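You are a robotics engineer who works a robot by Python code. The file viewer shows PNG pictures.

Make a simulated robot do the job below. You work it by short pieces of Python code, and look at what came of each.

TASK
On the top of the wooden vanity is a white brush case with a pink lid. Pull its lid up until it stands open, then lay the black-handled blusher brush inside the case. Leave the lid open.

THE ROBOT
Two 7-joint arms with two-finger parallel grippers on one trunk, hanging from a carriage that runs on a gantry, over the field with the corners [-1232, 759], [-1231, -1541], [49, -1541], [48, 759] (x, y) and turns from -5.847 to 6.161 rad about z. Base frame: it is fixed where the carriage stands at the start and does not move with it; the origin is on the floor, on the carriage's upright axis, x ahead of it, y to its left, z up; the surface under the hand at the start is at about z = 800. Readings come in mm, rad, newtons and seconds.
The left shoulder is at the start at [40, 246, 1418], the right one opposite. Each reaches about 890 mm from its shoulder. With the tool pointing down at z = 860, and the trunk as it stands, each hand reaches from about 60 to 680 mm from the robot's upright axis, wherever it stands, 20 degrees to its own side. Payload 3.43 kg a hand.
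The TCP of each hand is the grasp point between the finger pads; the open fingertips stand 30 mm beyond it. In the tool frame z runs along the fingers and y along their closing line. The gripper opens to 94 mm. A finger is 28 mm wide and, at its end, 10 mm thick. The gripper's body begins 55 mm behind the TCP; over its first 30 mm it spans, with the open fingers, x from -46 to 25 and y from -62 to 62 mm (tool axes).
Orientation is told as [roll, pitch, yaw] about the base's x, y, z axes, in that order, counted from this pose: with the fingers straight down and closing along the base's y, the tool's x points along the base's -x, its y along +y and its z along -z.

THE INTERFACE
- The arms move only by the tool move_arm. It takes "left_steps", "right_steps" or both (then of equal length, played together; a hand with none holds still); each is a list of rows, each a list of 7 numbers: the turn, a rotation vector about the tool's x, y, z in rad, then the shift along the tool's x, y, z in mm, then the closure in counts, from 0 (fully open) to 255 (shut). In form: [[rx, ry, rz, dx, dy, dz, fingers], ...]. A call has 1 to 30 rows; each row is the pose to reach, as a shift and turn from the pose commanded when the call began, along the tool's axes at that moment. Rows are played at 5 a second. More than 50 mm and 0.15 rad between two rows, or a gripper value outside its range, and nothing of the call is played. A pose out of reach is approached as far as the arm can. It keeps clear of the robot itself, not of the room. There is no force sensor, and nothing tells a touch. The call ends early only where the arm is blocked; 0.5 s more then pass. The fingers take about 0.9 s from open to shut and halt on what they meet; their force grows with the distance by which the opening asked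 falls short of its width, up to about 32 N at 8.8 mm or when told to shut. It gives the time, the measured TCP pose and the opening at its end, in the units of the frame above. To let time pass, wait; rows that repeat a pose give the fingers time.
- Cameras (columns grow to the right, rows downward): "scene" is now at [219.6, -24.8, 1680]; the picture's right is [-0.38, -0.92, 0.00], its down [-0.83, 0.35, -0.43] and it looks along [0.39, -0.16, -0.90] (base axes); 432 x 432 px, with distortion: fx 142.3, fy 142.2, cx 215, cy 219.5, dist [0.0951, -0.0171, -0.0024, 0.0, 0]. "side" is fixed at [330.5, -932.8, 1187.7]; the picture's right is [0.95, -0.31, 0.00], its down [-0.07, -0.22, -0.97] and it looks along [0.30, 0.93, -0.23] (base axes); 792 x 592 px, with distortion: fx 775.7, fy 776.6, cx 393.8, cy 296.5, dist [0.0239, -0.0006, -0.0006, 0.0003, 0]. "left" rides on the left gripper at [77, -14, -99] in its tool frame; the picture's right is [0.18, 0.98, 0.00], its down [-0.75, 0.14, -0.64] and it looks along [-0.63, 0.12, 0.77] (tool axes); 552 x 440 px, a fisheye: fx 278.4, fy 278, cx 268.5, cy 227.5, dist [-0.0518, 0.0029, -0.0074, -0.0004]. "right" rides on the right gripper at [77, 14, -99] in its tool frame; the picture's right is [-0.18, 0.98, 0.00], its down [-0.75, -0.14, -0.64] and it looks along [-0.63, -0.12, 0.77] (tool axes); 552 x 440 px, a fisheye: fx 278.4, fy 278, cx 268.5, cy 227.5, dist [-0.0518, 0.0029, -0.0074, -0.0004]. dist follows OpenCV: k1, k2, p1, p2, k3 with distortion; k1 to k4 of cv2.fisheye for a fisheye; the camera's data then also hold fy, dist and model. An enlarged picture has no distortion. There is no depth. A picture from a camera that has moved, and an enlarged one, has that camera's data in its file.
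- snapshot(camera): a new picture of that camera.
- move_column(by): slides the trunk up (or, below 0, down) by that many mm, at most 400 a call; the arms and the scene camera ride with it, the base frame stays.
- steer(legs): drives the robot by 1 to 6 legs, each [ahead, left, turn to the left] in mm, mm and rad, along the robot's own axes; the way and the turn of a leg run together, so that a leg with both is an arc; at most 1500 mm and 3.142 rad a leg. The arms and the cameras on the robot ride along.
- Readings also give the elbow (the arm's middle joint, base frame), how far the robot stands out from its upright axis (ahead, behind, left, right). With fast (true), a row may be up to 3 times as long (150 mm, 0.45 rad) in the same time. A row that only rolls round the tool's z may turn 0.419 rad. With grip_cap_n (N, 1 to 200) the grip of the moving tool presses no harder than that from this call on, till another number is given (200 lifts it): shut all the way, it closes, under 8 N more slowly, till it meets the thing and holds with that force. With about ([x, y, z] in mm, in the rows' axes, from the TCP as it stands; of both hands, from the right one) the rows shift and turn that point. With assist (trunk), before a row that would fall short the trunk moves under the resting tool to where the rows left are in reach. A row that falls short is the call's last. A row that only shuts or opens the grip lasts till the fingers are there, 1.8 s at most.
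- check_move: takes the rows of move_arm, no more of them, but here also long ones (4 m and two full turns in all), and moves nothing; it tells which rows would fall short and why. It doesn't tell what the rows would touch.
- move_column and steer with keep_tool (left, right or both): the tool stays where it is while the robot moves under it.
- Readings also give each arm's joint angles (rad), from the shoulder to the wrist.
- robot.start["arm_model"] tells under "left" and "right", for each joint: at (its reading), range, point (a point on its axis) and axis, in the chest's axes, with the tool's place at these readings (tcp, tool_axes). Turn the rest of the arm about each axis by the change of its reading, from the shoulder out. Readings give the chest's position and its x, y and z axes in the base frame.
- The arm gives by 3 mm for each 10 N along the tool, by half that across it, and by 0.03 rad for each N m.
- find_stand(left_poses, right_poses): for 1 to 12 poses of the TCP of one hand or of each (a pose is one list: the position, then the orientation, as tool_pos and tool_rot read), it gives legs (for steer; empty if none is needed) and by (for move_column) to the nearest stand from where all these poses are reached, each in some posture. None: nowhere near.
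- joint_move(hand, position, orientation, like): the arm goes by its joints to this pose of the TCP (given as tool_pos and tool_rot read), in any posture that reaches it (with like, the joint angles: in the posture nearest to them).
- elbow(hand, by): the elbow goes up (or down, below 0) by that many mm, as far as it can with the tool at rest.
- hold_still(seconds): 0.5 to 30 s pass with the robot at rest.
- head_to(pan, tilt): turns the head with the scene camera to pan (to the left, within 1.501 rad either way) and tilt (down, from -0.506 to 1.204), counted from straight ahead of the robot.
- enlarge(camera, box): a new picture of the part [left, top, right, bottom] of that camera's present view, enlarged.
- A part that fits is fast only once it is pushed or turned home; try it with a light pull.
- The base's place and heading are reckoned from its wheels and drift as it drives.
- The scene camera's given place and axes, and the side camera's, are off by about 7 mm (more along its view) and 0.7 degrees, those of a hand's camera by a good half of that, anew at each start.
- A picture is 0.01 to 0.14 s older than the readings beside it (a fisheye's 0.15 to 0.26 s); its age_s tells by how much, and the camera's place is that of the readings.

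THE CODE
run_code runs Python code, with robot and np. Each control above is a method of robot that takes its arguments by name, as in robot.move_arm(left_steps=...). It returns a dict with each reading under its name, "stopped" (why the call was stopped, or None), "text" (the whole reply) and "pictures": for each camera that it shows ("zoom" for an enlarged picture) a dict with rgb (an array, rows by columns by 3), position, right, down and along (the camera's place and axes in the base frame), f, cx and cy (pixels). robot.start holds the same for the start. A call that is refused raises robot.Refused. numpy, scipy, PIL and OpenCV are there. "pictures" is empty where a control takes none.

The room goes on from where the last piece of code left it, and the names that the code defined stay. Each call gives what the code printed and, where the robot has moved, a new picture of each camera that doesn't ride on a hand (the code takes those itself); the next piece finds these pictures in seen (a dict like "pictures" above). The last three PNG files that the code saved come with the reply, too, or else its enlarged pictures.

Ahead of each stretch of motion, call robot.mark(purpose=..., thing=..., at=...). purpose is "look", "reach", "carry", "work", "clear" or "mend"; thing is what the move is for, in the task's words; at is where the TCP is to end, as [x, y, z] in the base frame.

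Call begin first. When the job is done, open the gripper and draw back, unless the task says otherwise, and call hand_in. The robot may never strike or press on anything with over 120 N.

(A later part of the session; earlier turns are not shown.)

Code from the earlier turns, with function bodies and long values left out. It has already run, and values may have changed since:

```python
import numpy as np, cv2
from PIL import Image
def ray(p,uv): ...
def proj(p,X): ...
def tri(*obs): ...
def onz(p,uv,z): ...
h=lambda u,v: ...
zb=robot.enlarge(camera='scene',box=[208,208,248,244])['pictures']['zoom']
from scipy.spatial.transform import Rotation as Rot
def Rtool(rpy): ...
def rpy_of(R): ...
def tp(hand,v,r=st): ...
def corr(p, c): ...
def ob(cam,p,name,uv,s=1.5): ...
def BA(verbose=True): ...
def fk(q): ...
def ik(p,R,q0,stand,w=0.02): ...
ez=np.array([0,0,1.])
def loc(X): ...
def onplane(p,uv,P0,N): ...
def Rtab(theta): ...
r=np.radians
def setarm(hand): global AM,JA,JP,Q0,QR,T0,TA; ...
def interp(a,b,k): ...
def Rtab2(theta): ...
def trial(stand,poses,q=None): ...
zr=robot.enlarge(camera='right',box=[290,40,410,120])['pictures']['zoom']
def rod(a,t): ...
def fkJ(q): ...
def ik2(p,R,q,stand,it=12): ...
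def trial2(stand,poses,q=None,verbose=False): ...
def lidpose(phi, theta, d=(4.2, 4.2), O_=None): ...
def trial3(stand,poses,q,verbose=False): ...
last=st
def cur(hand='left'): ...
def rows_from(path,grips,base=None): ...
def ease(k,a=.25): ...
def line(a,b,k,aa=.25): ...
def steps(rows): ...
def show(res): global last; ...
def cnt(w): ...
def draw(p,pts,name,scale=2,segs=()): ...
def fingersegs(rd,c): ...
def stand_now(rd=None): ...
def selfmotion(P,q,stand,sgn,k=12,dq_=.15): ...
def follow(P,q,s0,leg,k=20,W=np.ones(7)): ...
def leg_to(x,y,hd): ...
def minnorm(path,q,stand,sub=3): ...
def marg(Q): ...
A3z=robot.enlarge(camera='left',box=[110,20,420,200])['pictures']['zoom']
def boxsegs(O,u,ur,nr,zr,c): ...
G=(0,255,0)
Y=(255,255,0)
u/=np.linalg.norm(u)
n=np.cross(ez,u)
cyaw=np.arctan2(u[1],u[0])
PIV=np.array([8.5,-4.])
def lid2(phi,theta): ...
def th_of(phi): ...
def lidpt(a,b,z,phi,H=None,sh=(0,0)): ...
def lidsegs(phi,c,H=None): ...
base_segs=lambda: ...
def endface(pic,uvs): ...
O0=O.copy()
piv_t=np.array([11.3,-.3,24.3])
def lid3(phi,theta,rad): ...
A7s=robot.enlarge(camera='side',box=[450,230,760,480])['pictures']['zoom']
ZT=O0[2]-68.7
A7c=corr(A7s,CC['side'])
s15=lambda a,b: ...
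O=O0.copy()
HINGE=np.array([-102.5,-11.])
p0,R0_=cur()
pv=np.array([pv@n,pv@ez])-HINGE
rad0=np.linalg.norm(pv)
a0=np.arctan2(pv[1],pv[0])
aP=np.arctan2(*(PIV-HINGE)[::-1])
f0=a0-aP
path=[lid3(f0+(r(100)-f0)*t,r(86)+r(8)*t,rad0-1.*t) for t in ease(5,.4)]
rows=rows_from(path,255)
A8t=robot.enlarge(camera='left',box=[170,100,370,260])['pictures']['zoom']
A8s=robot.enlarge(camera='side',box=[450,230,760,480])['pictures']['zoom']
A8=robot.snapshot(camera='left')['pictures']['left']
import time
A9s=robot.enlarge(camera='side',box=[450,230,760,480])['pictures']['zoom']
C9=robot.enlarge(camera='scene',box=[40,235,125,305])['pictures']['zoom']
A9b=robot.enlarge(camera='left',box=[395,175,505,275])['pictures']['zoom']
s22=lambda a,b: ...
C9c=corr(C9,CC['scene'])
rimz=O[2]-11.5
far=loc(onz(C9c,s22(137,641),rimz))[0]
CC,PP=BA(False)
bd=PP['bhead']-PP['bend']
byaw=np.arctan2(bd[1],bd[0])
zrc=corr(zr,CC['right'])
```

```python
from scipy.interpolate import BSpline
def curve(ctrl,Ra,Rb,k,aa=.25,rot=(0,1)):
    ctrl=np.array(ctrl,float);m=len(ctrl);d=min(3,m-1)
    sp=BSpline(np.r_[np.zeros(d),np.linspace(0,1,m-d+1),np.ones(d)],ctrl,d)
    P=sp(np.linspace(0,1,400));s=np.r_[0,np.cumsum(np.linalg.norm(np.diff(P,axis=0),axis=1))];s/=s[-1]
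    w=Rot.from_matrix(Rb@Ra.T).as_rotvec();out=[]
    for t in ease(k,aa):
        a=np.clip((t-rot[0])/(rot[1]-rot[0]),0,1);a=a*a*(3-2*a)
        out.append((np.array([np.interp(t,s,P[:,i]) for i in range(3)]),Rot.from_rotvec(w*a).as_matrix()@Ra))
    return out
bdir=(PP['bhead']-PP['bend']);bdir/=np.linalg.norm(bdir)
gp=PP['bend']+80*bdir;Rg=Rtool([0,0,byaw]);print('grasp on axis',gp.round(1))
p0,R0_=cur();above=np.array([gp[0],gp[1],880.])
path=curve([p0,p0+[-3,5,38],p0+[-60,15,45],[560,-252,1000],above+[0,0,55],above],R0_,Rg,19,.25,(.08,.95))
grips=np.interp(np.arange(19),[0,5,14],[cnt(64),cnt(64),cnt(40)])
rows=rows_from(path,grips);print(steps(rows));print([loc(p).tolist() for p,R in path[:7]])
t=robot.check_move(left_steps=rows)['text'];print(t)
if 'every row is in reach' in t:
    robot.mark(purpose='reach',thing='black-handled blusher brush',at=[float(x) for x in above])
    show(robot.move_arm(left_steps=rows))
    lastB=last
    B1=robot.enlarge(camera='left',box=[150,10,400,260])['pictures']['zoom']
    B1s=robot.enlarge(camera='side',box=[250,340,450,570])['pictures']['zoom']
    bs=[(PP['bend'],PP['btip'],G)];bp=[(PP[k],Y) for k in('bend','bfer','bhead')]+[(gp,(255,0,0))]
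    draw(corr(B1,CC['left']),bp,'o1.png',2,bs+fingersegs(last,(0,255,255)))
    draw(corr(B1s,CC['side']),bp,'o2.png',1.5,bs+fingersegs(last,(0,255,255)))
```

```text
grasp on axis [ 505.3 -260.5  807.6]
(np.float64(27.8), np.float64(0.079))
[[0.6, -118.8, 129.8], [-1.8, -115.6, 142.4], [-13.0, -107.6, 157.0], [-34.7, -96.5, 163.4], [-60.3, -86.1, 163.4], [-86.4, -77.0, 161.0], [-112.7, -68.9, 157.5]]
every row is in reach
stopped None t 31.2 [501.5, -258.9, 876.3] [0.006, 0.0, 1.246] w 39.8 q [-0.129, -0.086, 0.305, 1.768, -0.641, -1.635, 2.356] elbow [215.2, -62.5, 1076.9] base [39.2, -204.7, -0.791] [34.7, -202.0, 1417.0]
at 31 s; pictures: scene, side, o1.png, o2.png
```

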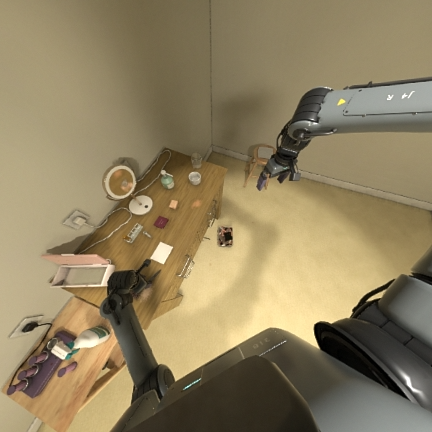

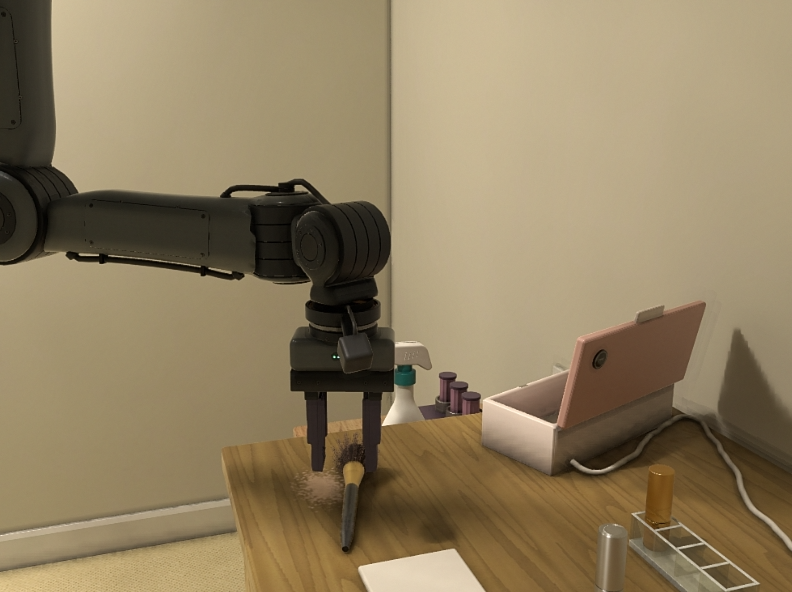

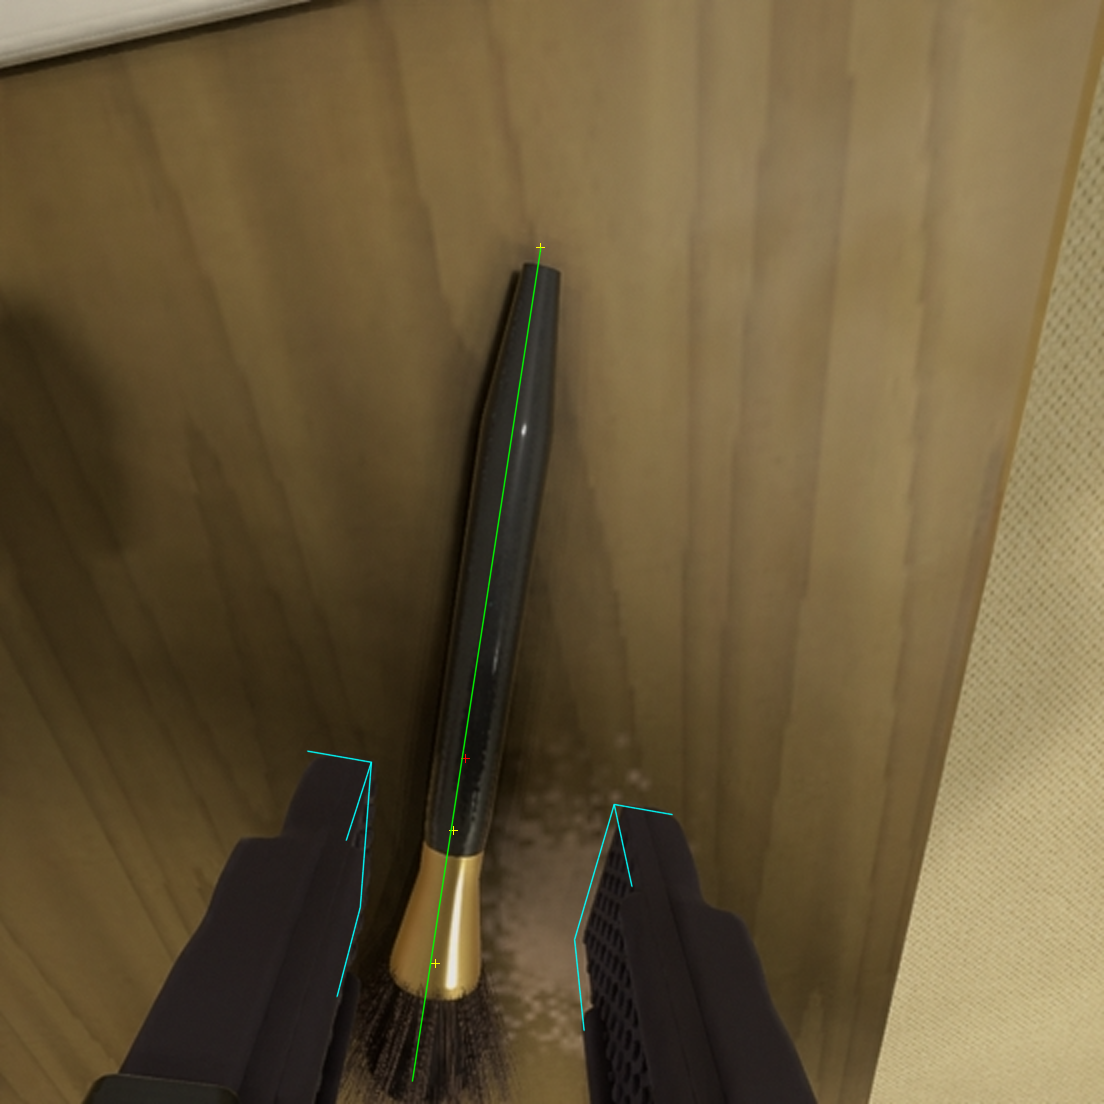

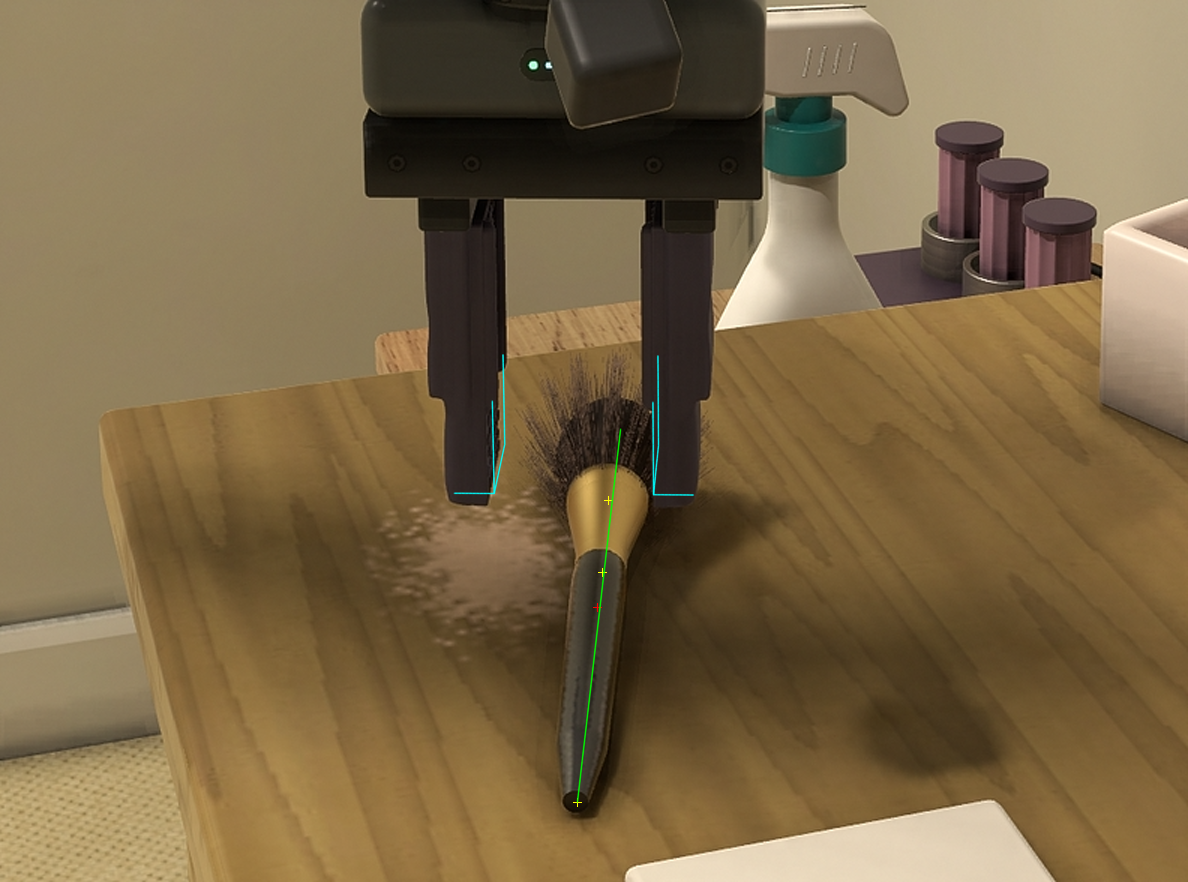

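```python
B1c=corr(B1,CC['left']);A9c=corr(A9b,CC['left'])
e1=tri((B1c,h(542,268)),(A9c,s15(635,258)));f1=tri((B1c,h(453,843)),(A9c,s15(294,416)));print(e1,f1)
print('end by side+hand',tri((B1c,h(542,268)),(corr(B1s,CC['side']),s15(575,801))))
print('mid line',[onz(B1c,h(*uv),z) for uv,z in[((542,268),803.5),((517,420),805.5),((462,790),809.5),((453,843),810.5)]])
a=onz(B1c,h(517,420),805.5);b=onz(B1c,h(453,843),810.5);bd=(b-a)/np.linalg.norm(b-a);byaw=np.arctan2(bd[1],bd[0]);print(np.degrees(byaw))
gp=b-17*bd;Rg=Rtool([0,0,byaw]);tgt=np.array([gp[0],gp[1],834.8]);print(tgt)
p0,R0_=cur();path=curve([p0,[tgt[0],tgt[1],855],tgt],R0_,Rg,6,.45)
rows=rows_from(path,np.linspace(cnt(40),cnt(32),6));print(steps(rows),robot.check_move(left_steps=rows)['text'])
robot.mark(purpose='reach',thing='black-handled blusher brush',at=[float(x) for x in tgt])
show(robot.move_arm(left_steps=rows))
B2=robot.enlarge(camera='left',box=[170,60,370,260])['pictures']['zoom']
B2s=robot.enlarge(camera='side',box=[290,440,420,560])['pictures']['zoom']
```

```text
(array([ 480.4, -334.9,  801.7]), [1.0, 1.0]) (array([ 511.5, -243.9,  809.4]), [1.6, 1.6])
end by side+hand (array([ 480.3, -334. ,  800.1]), [0.1, 0.1])
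mid line [array([ 480.4, -333.8,  803.5]), array([ 486.7, -315.9,  805.5]), array([ 507. , -254.4,  809.5]), array([ 511.1, -242.7,  810.5])]
71.56505117707796
[ 505.73537957 -258.79386128  834.8       ]
(np.float64(10.1), np.float64(0.002)) every row is in reach
stopped None t 32.9 [508.2, -259.8, 835.7] [-0.004, -0.003, 1.253] w 32.1 q [-0.126, 0.014, 0.22, 1.635, -0.581, -1.501, 2.4] elbow [239.4, -43.5, 1076.7] base [39.2, -204.7, -0.791] [34.7, -201.9, 1417.0]
at 33 s; pictures: scene, side, 079_zoom.png, 080_zoom.png
```

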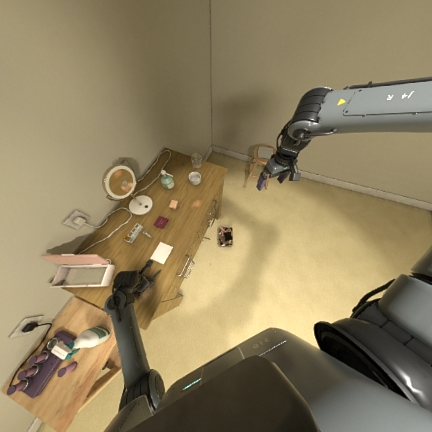

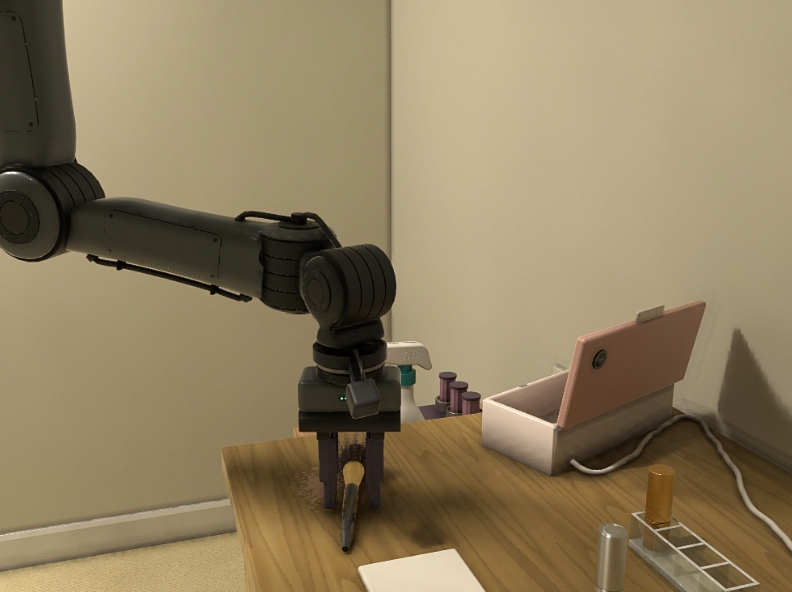

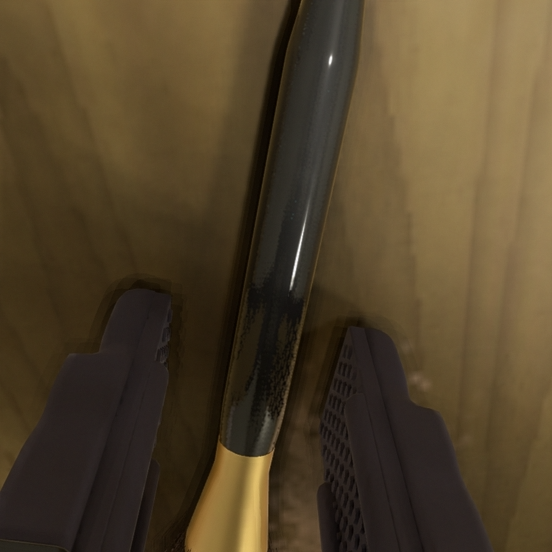

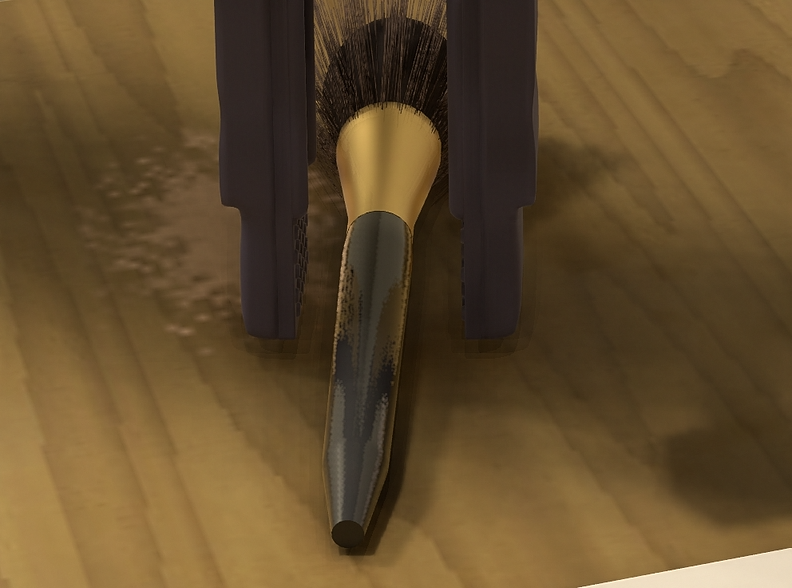

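```python
B2sc=corr(B2s,CC['side']);B2c=corr(B2,CC['left']);p0,R0_=cur()
for uv in[(295,337),(463,337)]:
    X=onplane(B2sc,uv,p0+14*R0_[:,0],R0_[:,0]);print('tip',X.round(1))
# handle in the tool frame: its axis from the hand camera, depth by its known radius
def cyl(pic,l,r_,rad):
    o,d1=ray(pic,l);_,d2=ray(pic,r_);m=(d1+d2);m/=np.linalg.norm(m);return o+m*rad/np.sin(np.arccos(d1@d2)/2)
fs=tri((B2sc,(380,237)),(B2c,(246,446)));print('ferrule joint',fs,R0_.T@(fs[0]-p0))
o,d1=ray(B2sc,(344,262));_,d2=ray(B2sc,(411,262));print('dia',np.arccos(d1@d2)*np.linalg.norm(fs[0]-o))
X=cyl(B2c,(219,442),(274,452),6.4);print(R0_.T@(X-p0))
print('B1+B2',R0_.T@(tri((B2c,(246,446)),(B1c,h(453,843)))[0]-p0))
```

```text
tip [ 487.1 -267.5  803.1]
tip [ 518.7 -277.9  803.1]
ferrule joint (array([ 512.1, -239.1,  806.5]), [0.1, 0.1]) [-20.79442945   2.88052669  29.25122681]
dia 13.820720624790379
[-14.83275942   2.34025977  21.10071082]
B1+B2 [-15.56371265   2.49495358  22.53699304]
at 33 s; pictures: none, as the robot has not moved
```

```python
p0,R0_=cur();d=np.array([0,2.0,3.0])
robot.mark(purpose='reach',thing='black-handled blusher brush',at=[float(x) for x in p0+R0_@d])
show(robot.move_arm(left_steps=[[0,0,0,*map(float,d),int(cnt(24))],[0,0,0,*map(float,d),255]],grip_cap_n=18))
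lastG=last
B3=robot.enlarge(camera='left',box=[170,60,370,260])['pictures']['zoom']
B3s=robot.enlarge(camera='side',box=[290,440,420,560])['pictures']['zoom']
```

```text
stopped None t 34.6 [505.8, -260.0, 831.3] [-0.001, -0.003, 1.25] w 12.9 q [-0.133, 0.019, 0.208, 1.63, -0.572, -1.489, 2.403] elbow [235.9, -37.9, 1079.1] base [39.2, -204.7, -0.791] [34.7, -202.0, 1417.0]
at 35 s; pictures: scene, side, 083_zoom.png, 084_zoom.png
```

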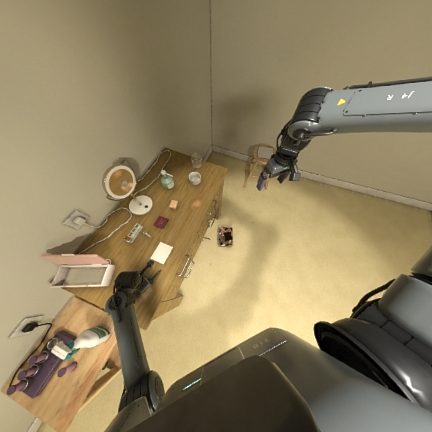

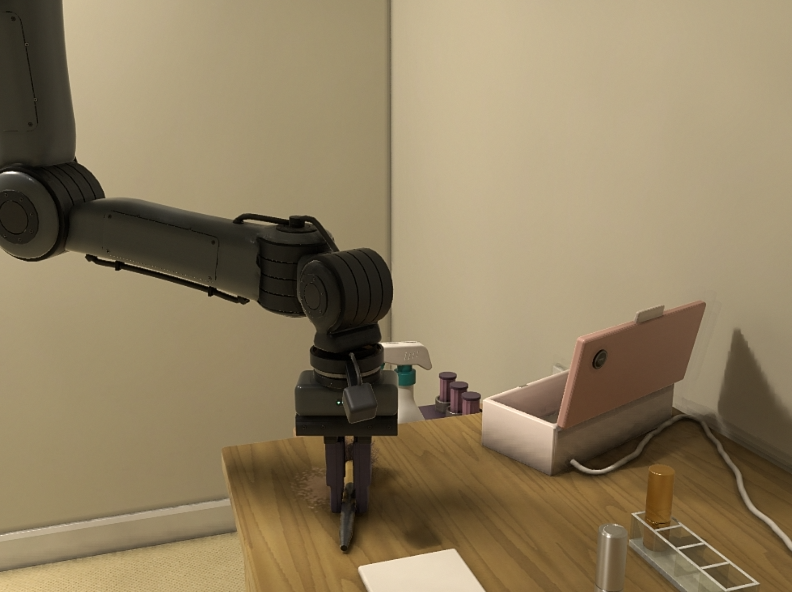

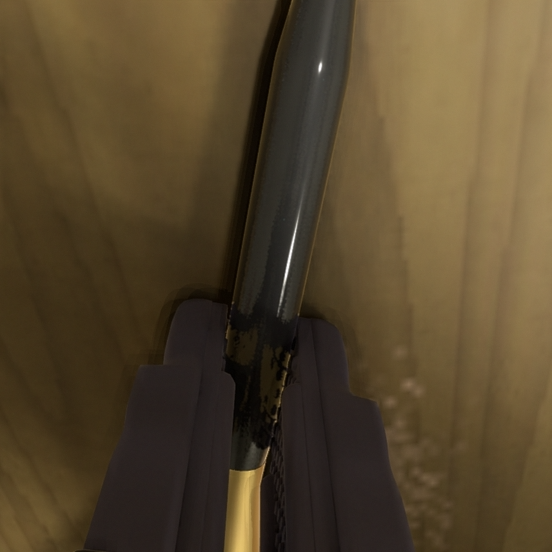

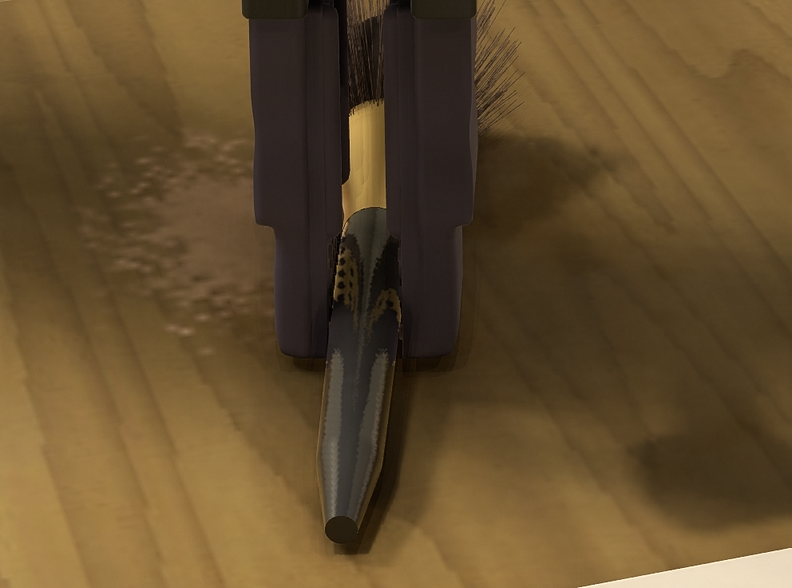

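```python
p0,R0_=cur();Rc=Rtool([0,0,cyaw])
over=O-8*u-48*n;over[2]=905
path=curve([p0,p0+[0,0,70],p0+[60,22,108],over-90*u+[0,0,35],over+[0,0,30],over],R0_,Rc,19,.25,(.08,.75))
rows=rows_from(path,255);print(steps(rows));print([loc(p).tolist() for p,R in path[::2]])
down=[(over-[0,0,dz],Rc) for dz in(20,45,68)]
t=robot.check_move(left_steps=rows+rows_from(down,255))['text'];print(t)
if 'every row is in reach' in t:
    robot.mark(purpose='carry',thing='black-handled blusher brush',at=[float(x) for x in over])
    show(robot.move_arm(left_steps=rows));print(loc(last['left_tool_pos']))
    D1=robot.snapshot(camera='left')['pictures']['left']
    D1s=robot.enlarge(camera='side',box=[450,230,760,480])['pictures']['zoom']
    D1c=robot.enlarge(camera='scene',box=[40,235,125,305])['pictures']['zoom']
    inner=boxsegs(O,u,(-110,111),(-96,-6),(-11.5,-62.5),G)
    draw(corr(D1,CC['left']),[],'o1.png',2,inner)
    draw(corr(D1s,CC['side']),[],'o2.png',1.5,fingersegs(last,(0,255,255)))
    draw(D1c,[],'o3.png',2.2,[])
```

```text
(np.float64(25.2), np.float64(0.123))
[[-320.2, -15.1, -31.6], [-317.0, -15.3, -1.3], [-294.7, -16.8, 40.5], [-249.9, -21.5, 61.9], [-200.6, -28.8, 69.6], [-150.9, -36.6, 72.0], [-100.9, -43.0, 71.5], [-50.8, -46.8, 68.4], [-13.1, -48.0, 52.9], [-8.0, -48.0, 37.9]]
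every row is in reach
stopped None t 38.8 [807.3, -171.1, 907.1] [-0.005, -0.001, 0.391] w 12.9 q [0.571, 0.461, 0.424, 0.712, -0.684, -1.375, 1.248] elbow [482.0, -74.3, 1183.7] base [39.2, -204.7, -0.791] [34.7, -201.9, 1417.4]
[ -7.6 -47.3  40. ]
at 39 s; pictures: scene, side, o1.png, o2.png, o3.png
```

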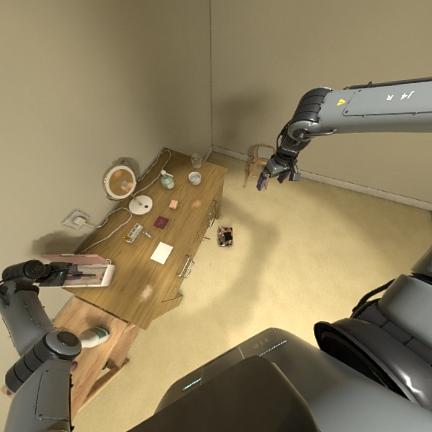

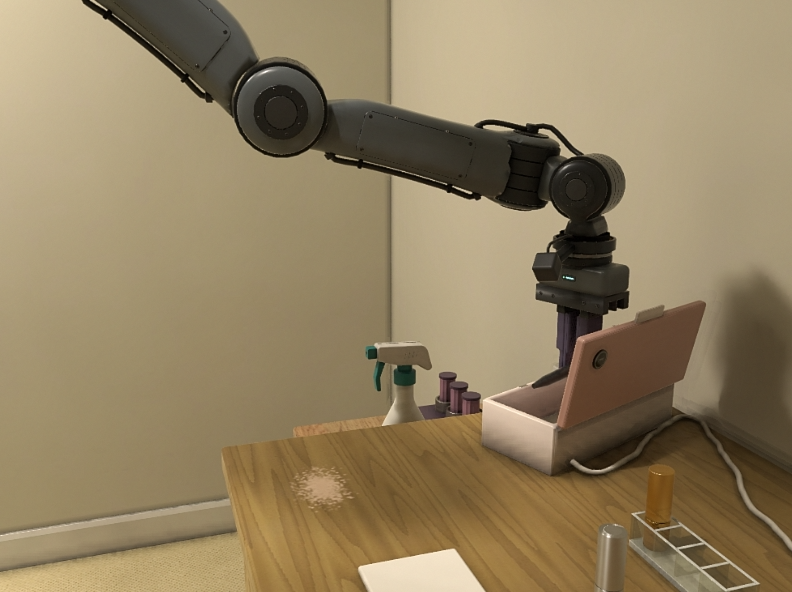

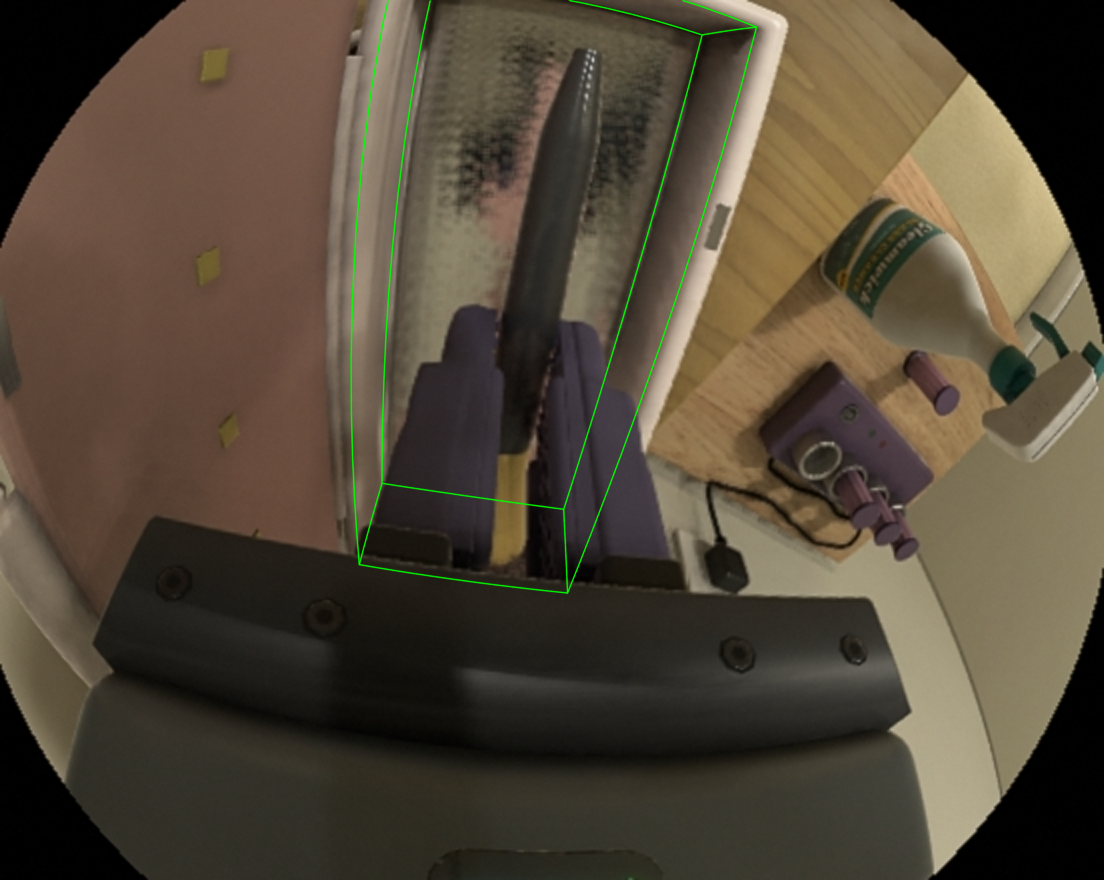

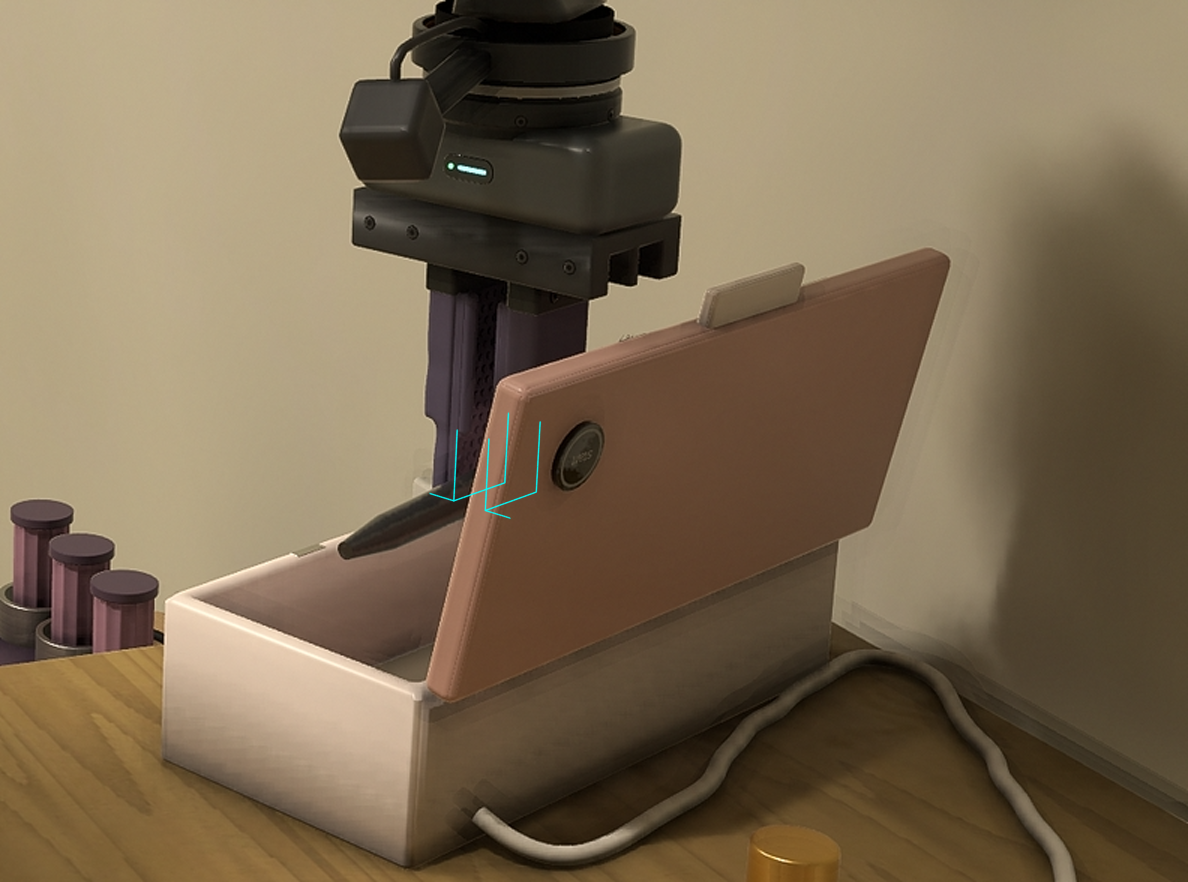

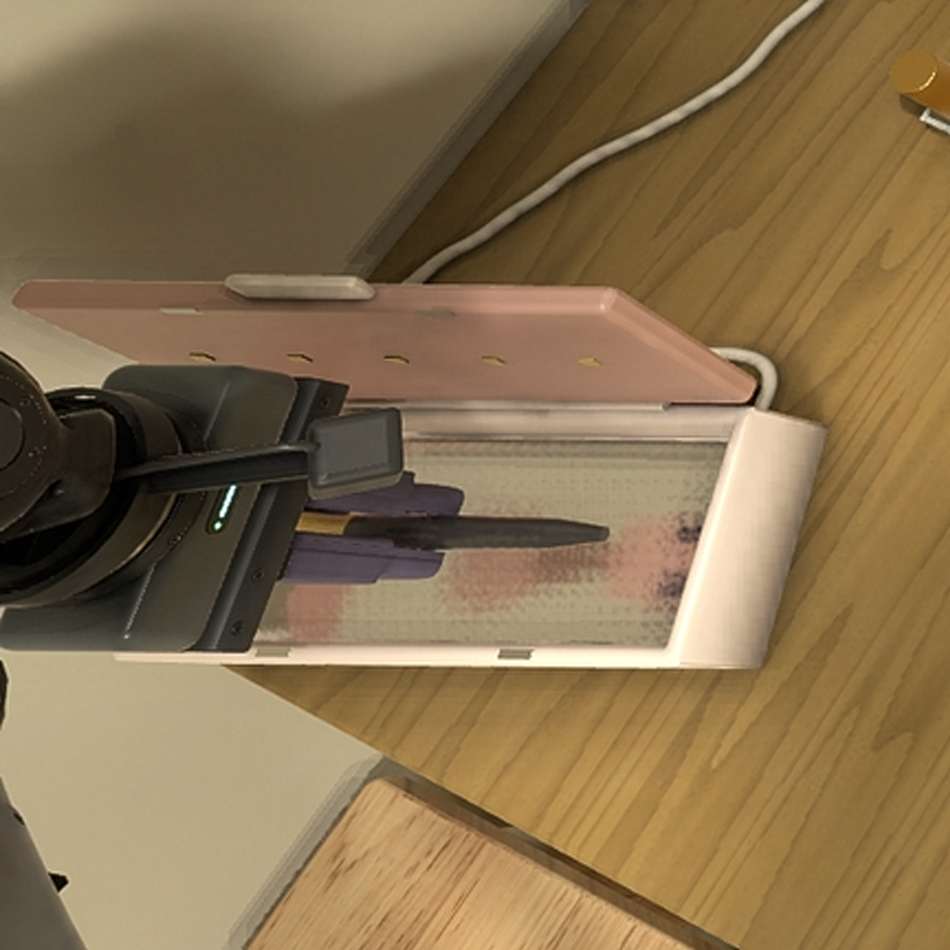

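```python
p0,R0_=cur();pG,RG=np.array(lastG['left_tool_pos']),Rtool(lastG['left_tool_rot'])
endG=onplane(corr(B3s,CC['side']),(341,529),PP['bend'],RG[:,0]);print('end at grasp',endG.round(1),(RG.T@(endG-pG)).round(1))
endN=onplane(corr(D1s,CC['side']),s15(345,550),p0,R0_[:,1]);print('end now',endN.round(1),loc(endN),(R0_.T@(endN-p0)).round(1))
e2=tri((corr(D1s,CC['side']),s15(345,550)),(corr(D1,CC['left']),h(586,50)));print(e2,loc(e2[0]),(R0_.T@(e2[0]-p0)).round(1))
floor=O[2]-62.5;drop=e2[0][2]-(floor+endG[2]-798.2);print('drop by end',drop,'-> z',p0[2]-drop)
tgt=O-8*u-47*n;tgt[2]=max(838.3,min(841,p0[2]-drop+1.5));print(tgt)
path=line((p0,R0_),(tgt,Rc),8,.45);rows=rows_from(path,255);print(steps(rows))
robot.mark(purpose='carry',thing='black-handled blusher brush',at=[float(x) for x in tgt])
show(robot.move_arm(left_steps=rows));print(loc(last['left_tool_pos']))
D2=robot.snapshot(camera='left')['pictures']['left']
D2s=robot.enlarge(camera='side',box=[450,230,760,480])['pictures']['zoom']
D2c=robot.enlarge(camera='scene',box=[40,235,125,305])['pictures']['zoom']
draw(corr(D2,CC['left']),[],'o1.png',2,inner)
draw(corr(D2s,CC['side']),[],'o2.png',1.5,[])
draw(D2c,[],'o3.png',2.2,[])
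```

```text
end at grasp [ 478.9 -335.8  802.4] [80.5  1.7 28.7]
end now [ 735.4 -200.9  876.8] [-85.4 -47.6   9.7] [77.9 -0.  30.2]
(array([ 734.4, -201.4,  877.2]), [0.6, 0.6]) [-86.5 -47.7  10.1] [79.  -0.1 29.8]
drop by end 68.47237811444666 -> z 838.6276218855534
[ 806.7761352  -170.974694    840.12762189]
(np.float64(12.3), np.float64(0.001))
stopped None t 40.7 [806.0, -170.5, 840.4] [0.002, -0.001, 0.386] w 12.9 q [0.717, 0.483, 0.26, 0.291, -0.372, -1.091, 0.983] elbow [506.7, -93.6, 1214.5] base [39.3, -204.7, -0.791] [34.8, -202.0, 1417.4]
[ -8.5 -46.3 -26.7]
at 41 s; pictures: scene, side, o1.png, o2.png, o3.png
```

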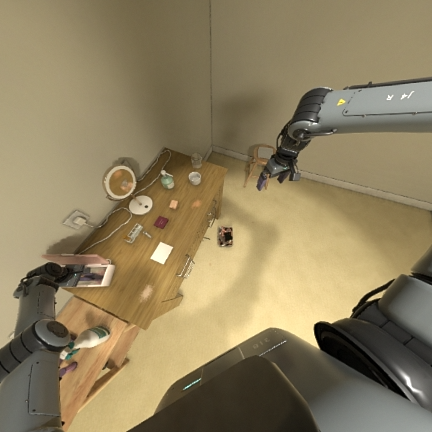

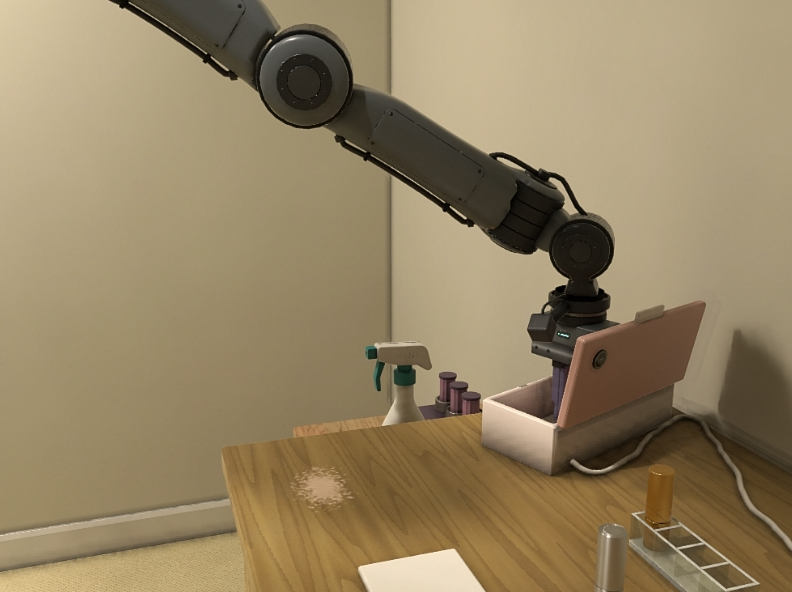

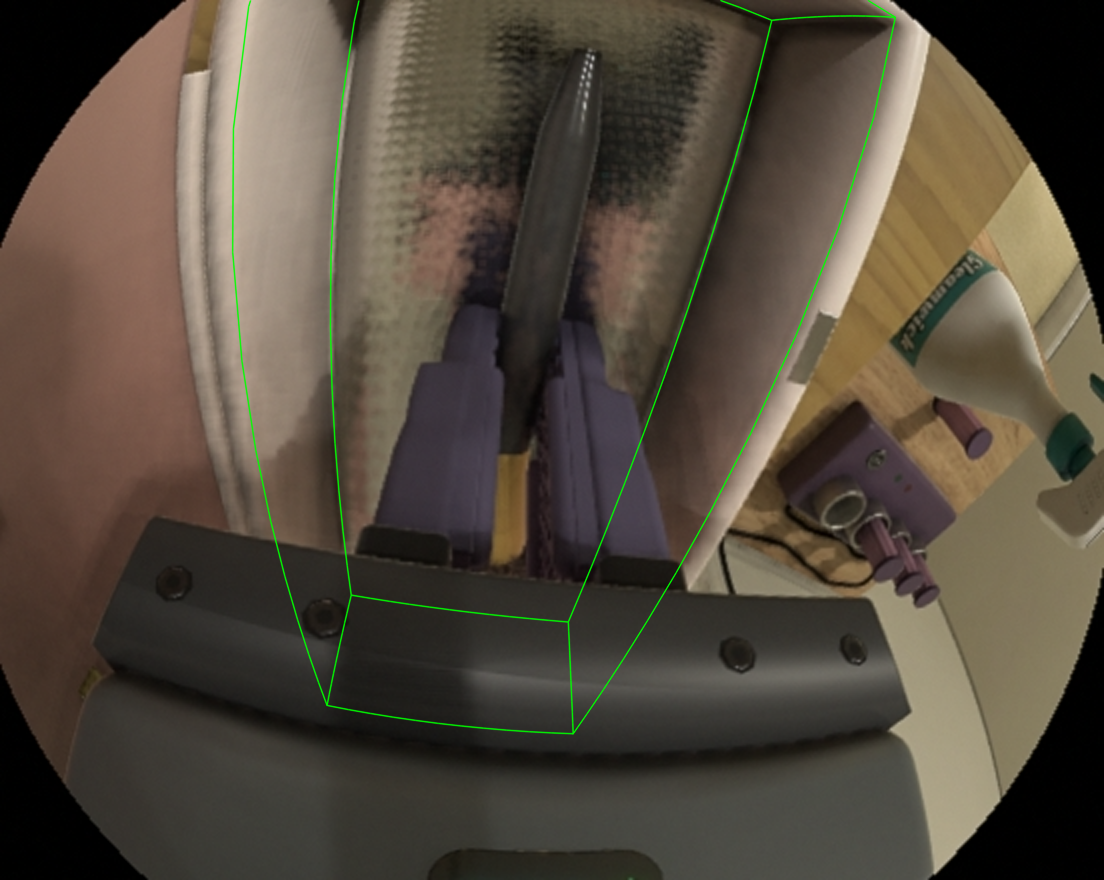

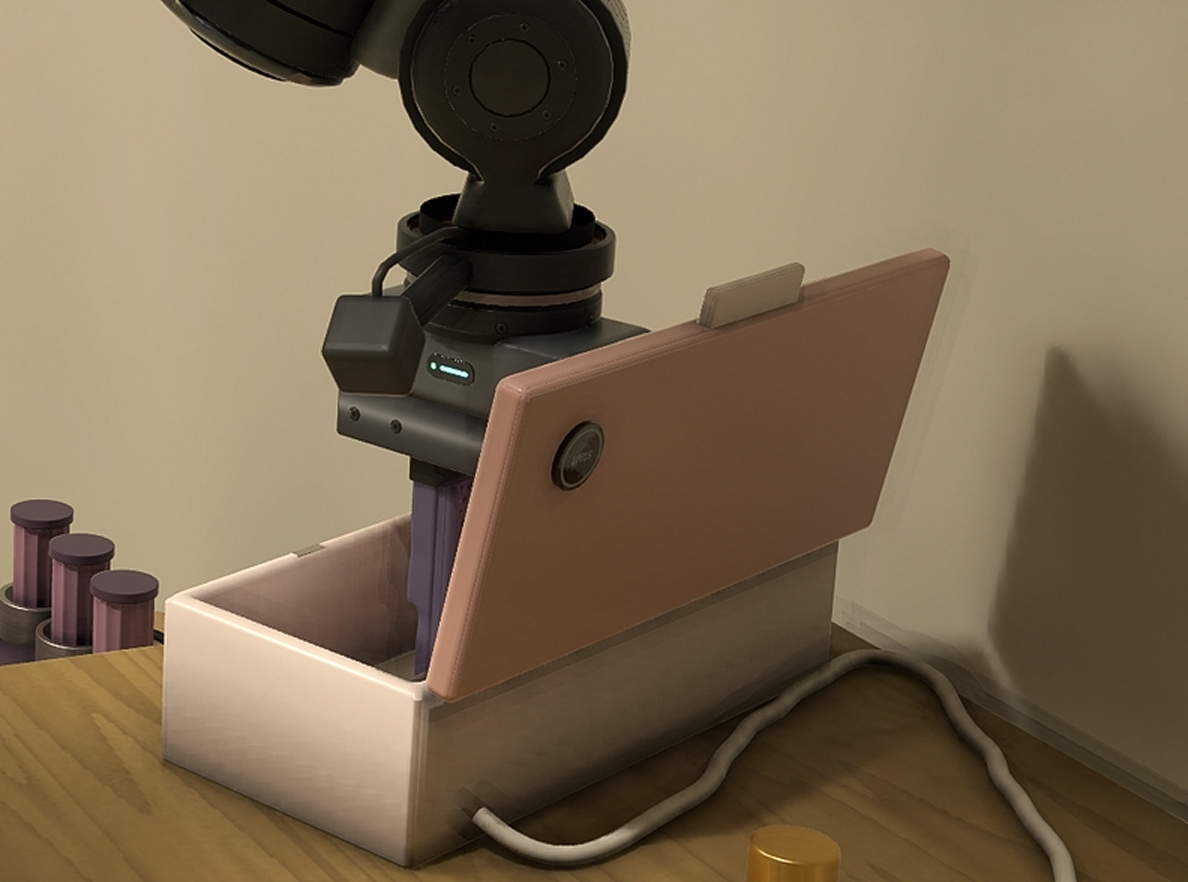

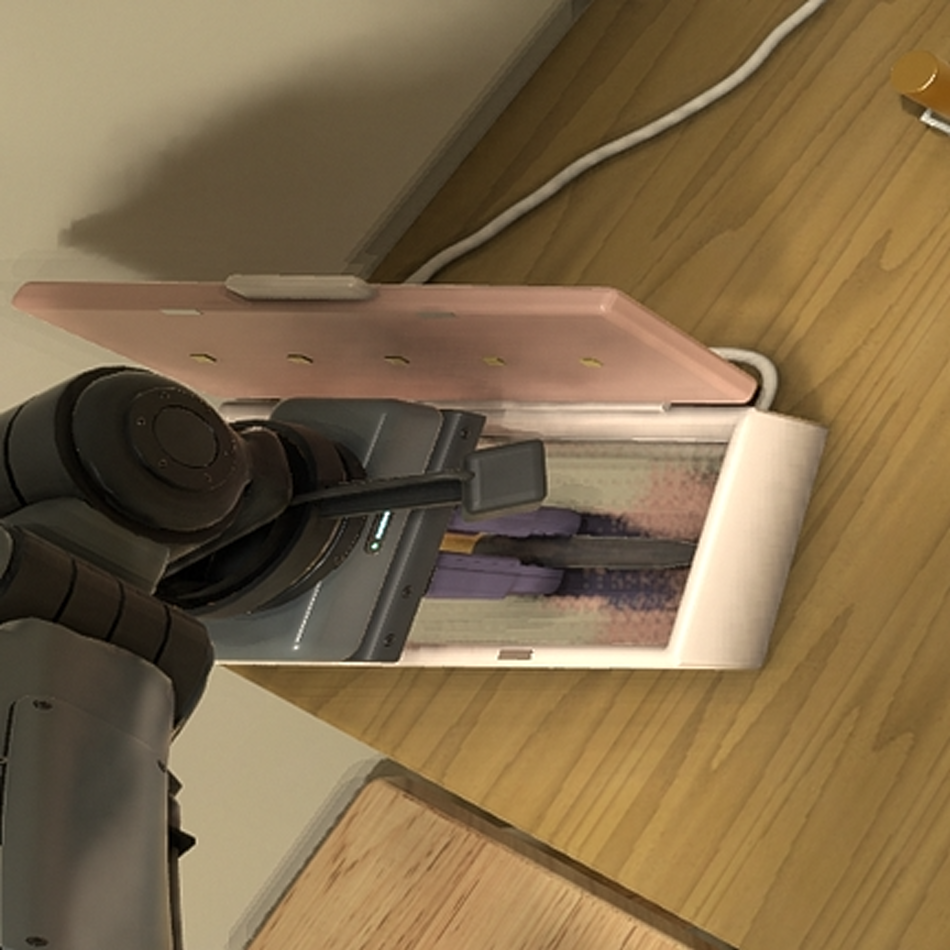

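```python
p0,R0_=cur()
robot.mark(purpose='carry',thing='black-handled blusher brush',at=[float(p0[0]),float(p0[1]),float(p0[2]-2)])
show(robot.move_arm(left_steps=[[0,0,0,0,0,2.0,255]]))
p0,R0_=cur()
end=O-190*u+10*n;end[2]=1000
path=curve([p0,p0+[0,0,70],p0+[0,0,125]+5*n,end],R0_,R0_,13,.3)
robot.mark(purpose='clear',thing='black-handled blusher brush',at=[float(x) for x in end])
show(robot.move_arm(left_steps=[[0,0,0,0,0,0,int(cnt(34))]]))
grips=[cnt(34) if p[2]<935 else 0 for p,R in path]
rows=rows_from(path,grips,(p0,R0_));print(steps(rows),[(loc(p).tolist(),int(g_)) for (p,R),g_ in zip(path,grips)])
t=robot.check_move(left_steps=rows)['text'];print(t)
if 'every row is in reach' in t and last['left_gripper_width']>28:
    show(robot.move_arm(left_steps=rows))
E1=robot.snapshot(camera='left')['pictures']['left']
E1s=robot.enlarge(camera='side',box=[450,230,760,480])['pictures']['zoom']
E1c=robot.enlarge(camera='scene',box=[40,235,125,305])['pictures']['zoom']
draw(corr(E1,CC['left']),[],'o1.png',2,[])
draw(corr(E1s,CC['side']),[],'o2.png',1.5,lidsegs(r(101),G)+base_segs())
draw(E1c,[],'o3.png',2.2,[])
```

```text
stopped None t 41.3 [807.0, -170.3, 840.1] [0.002, -0.003, 0.386] w 12.9 q [0.73, 0.478, 0.274, 0.274, -0.325, -1.091, 0.932] elbow [510.7, -92.0, 1215.2] base [39.2, -204.7, -0.791] [34.9, -202.0, 1417.4]
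stopped None t 42.3 [805.3, -169.8, 838.4] [0.002, -0.001, 0.386] w 33.7 q [0.716, 0.478, 0.276, 0.291, -0.344, -1.094, 0.951] elbow [510.3, -90.5, 1213.9] base [39.2, -204.7, -0.791] [34.8, -201.8, 1417.3]
(np.float64(27.6), np.float64(0.0)) [([-7.5, -46.4, -21.5], 162), ([-7.7, -46.3, -5.8], 162), ([-9.5, -45.3, 17.4], 162), ([-16.4, -42.4, 43.5], 162), ([-30.6, -37.4, 66.4], 162), ([-50.5, -31.0, 84.3], 0), ([-73.3, -23.9, 97.9], 0), ([-97.7, -16.6, 108.4], 0), ([-122.9, -9.2, 116.9], 0), ([-148.1, -1.9, 123.8], 0), ([-170.0, 4.3, 128.9], 0), ([-184.8, 8.5, 131.9], 0), ([-190.0, 10.0, 132.9], 0)]
every row is in reach
stopped None t 45.4 [616.1, -187.0, 998.0] [0.002, 0.0, 0.386] w 94.0 q [0.251, -0.182, 0.812, 1.847, -0.782, -2.012, 1.121] elbow [284.7, -158.9, 1098.8] base [39.3, -204.7, -0.791] [34.8, -202.0, 1417.7]
at 45 s; pictures: scene, side, o1.png, o2.png, o3.png
```

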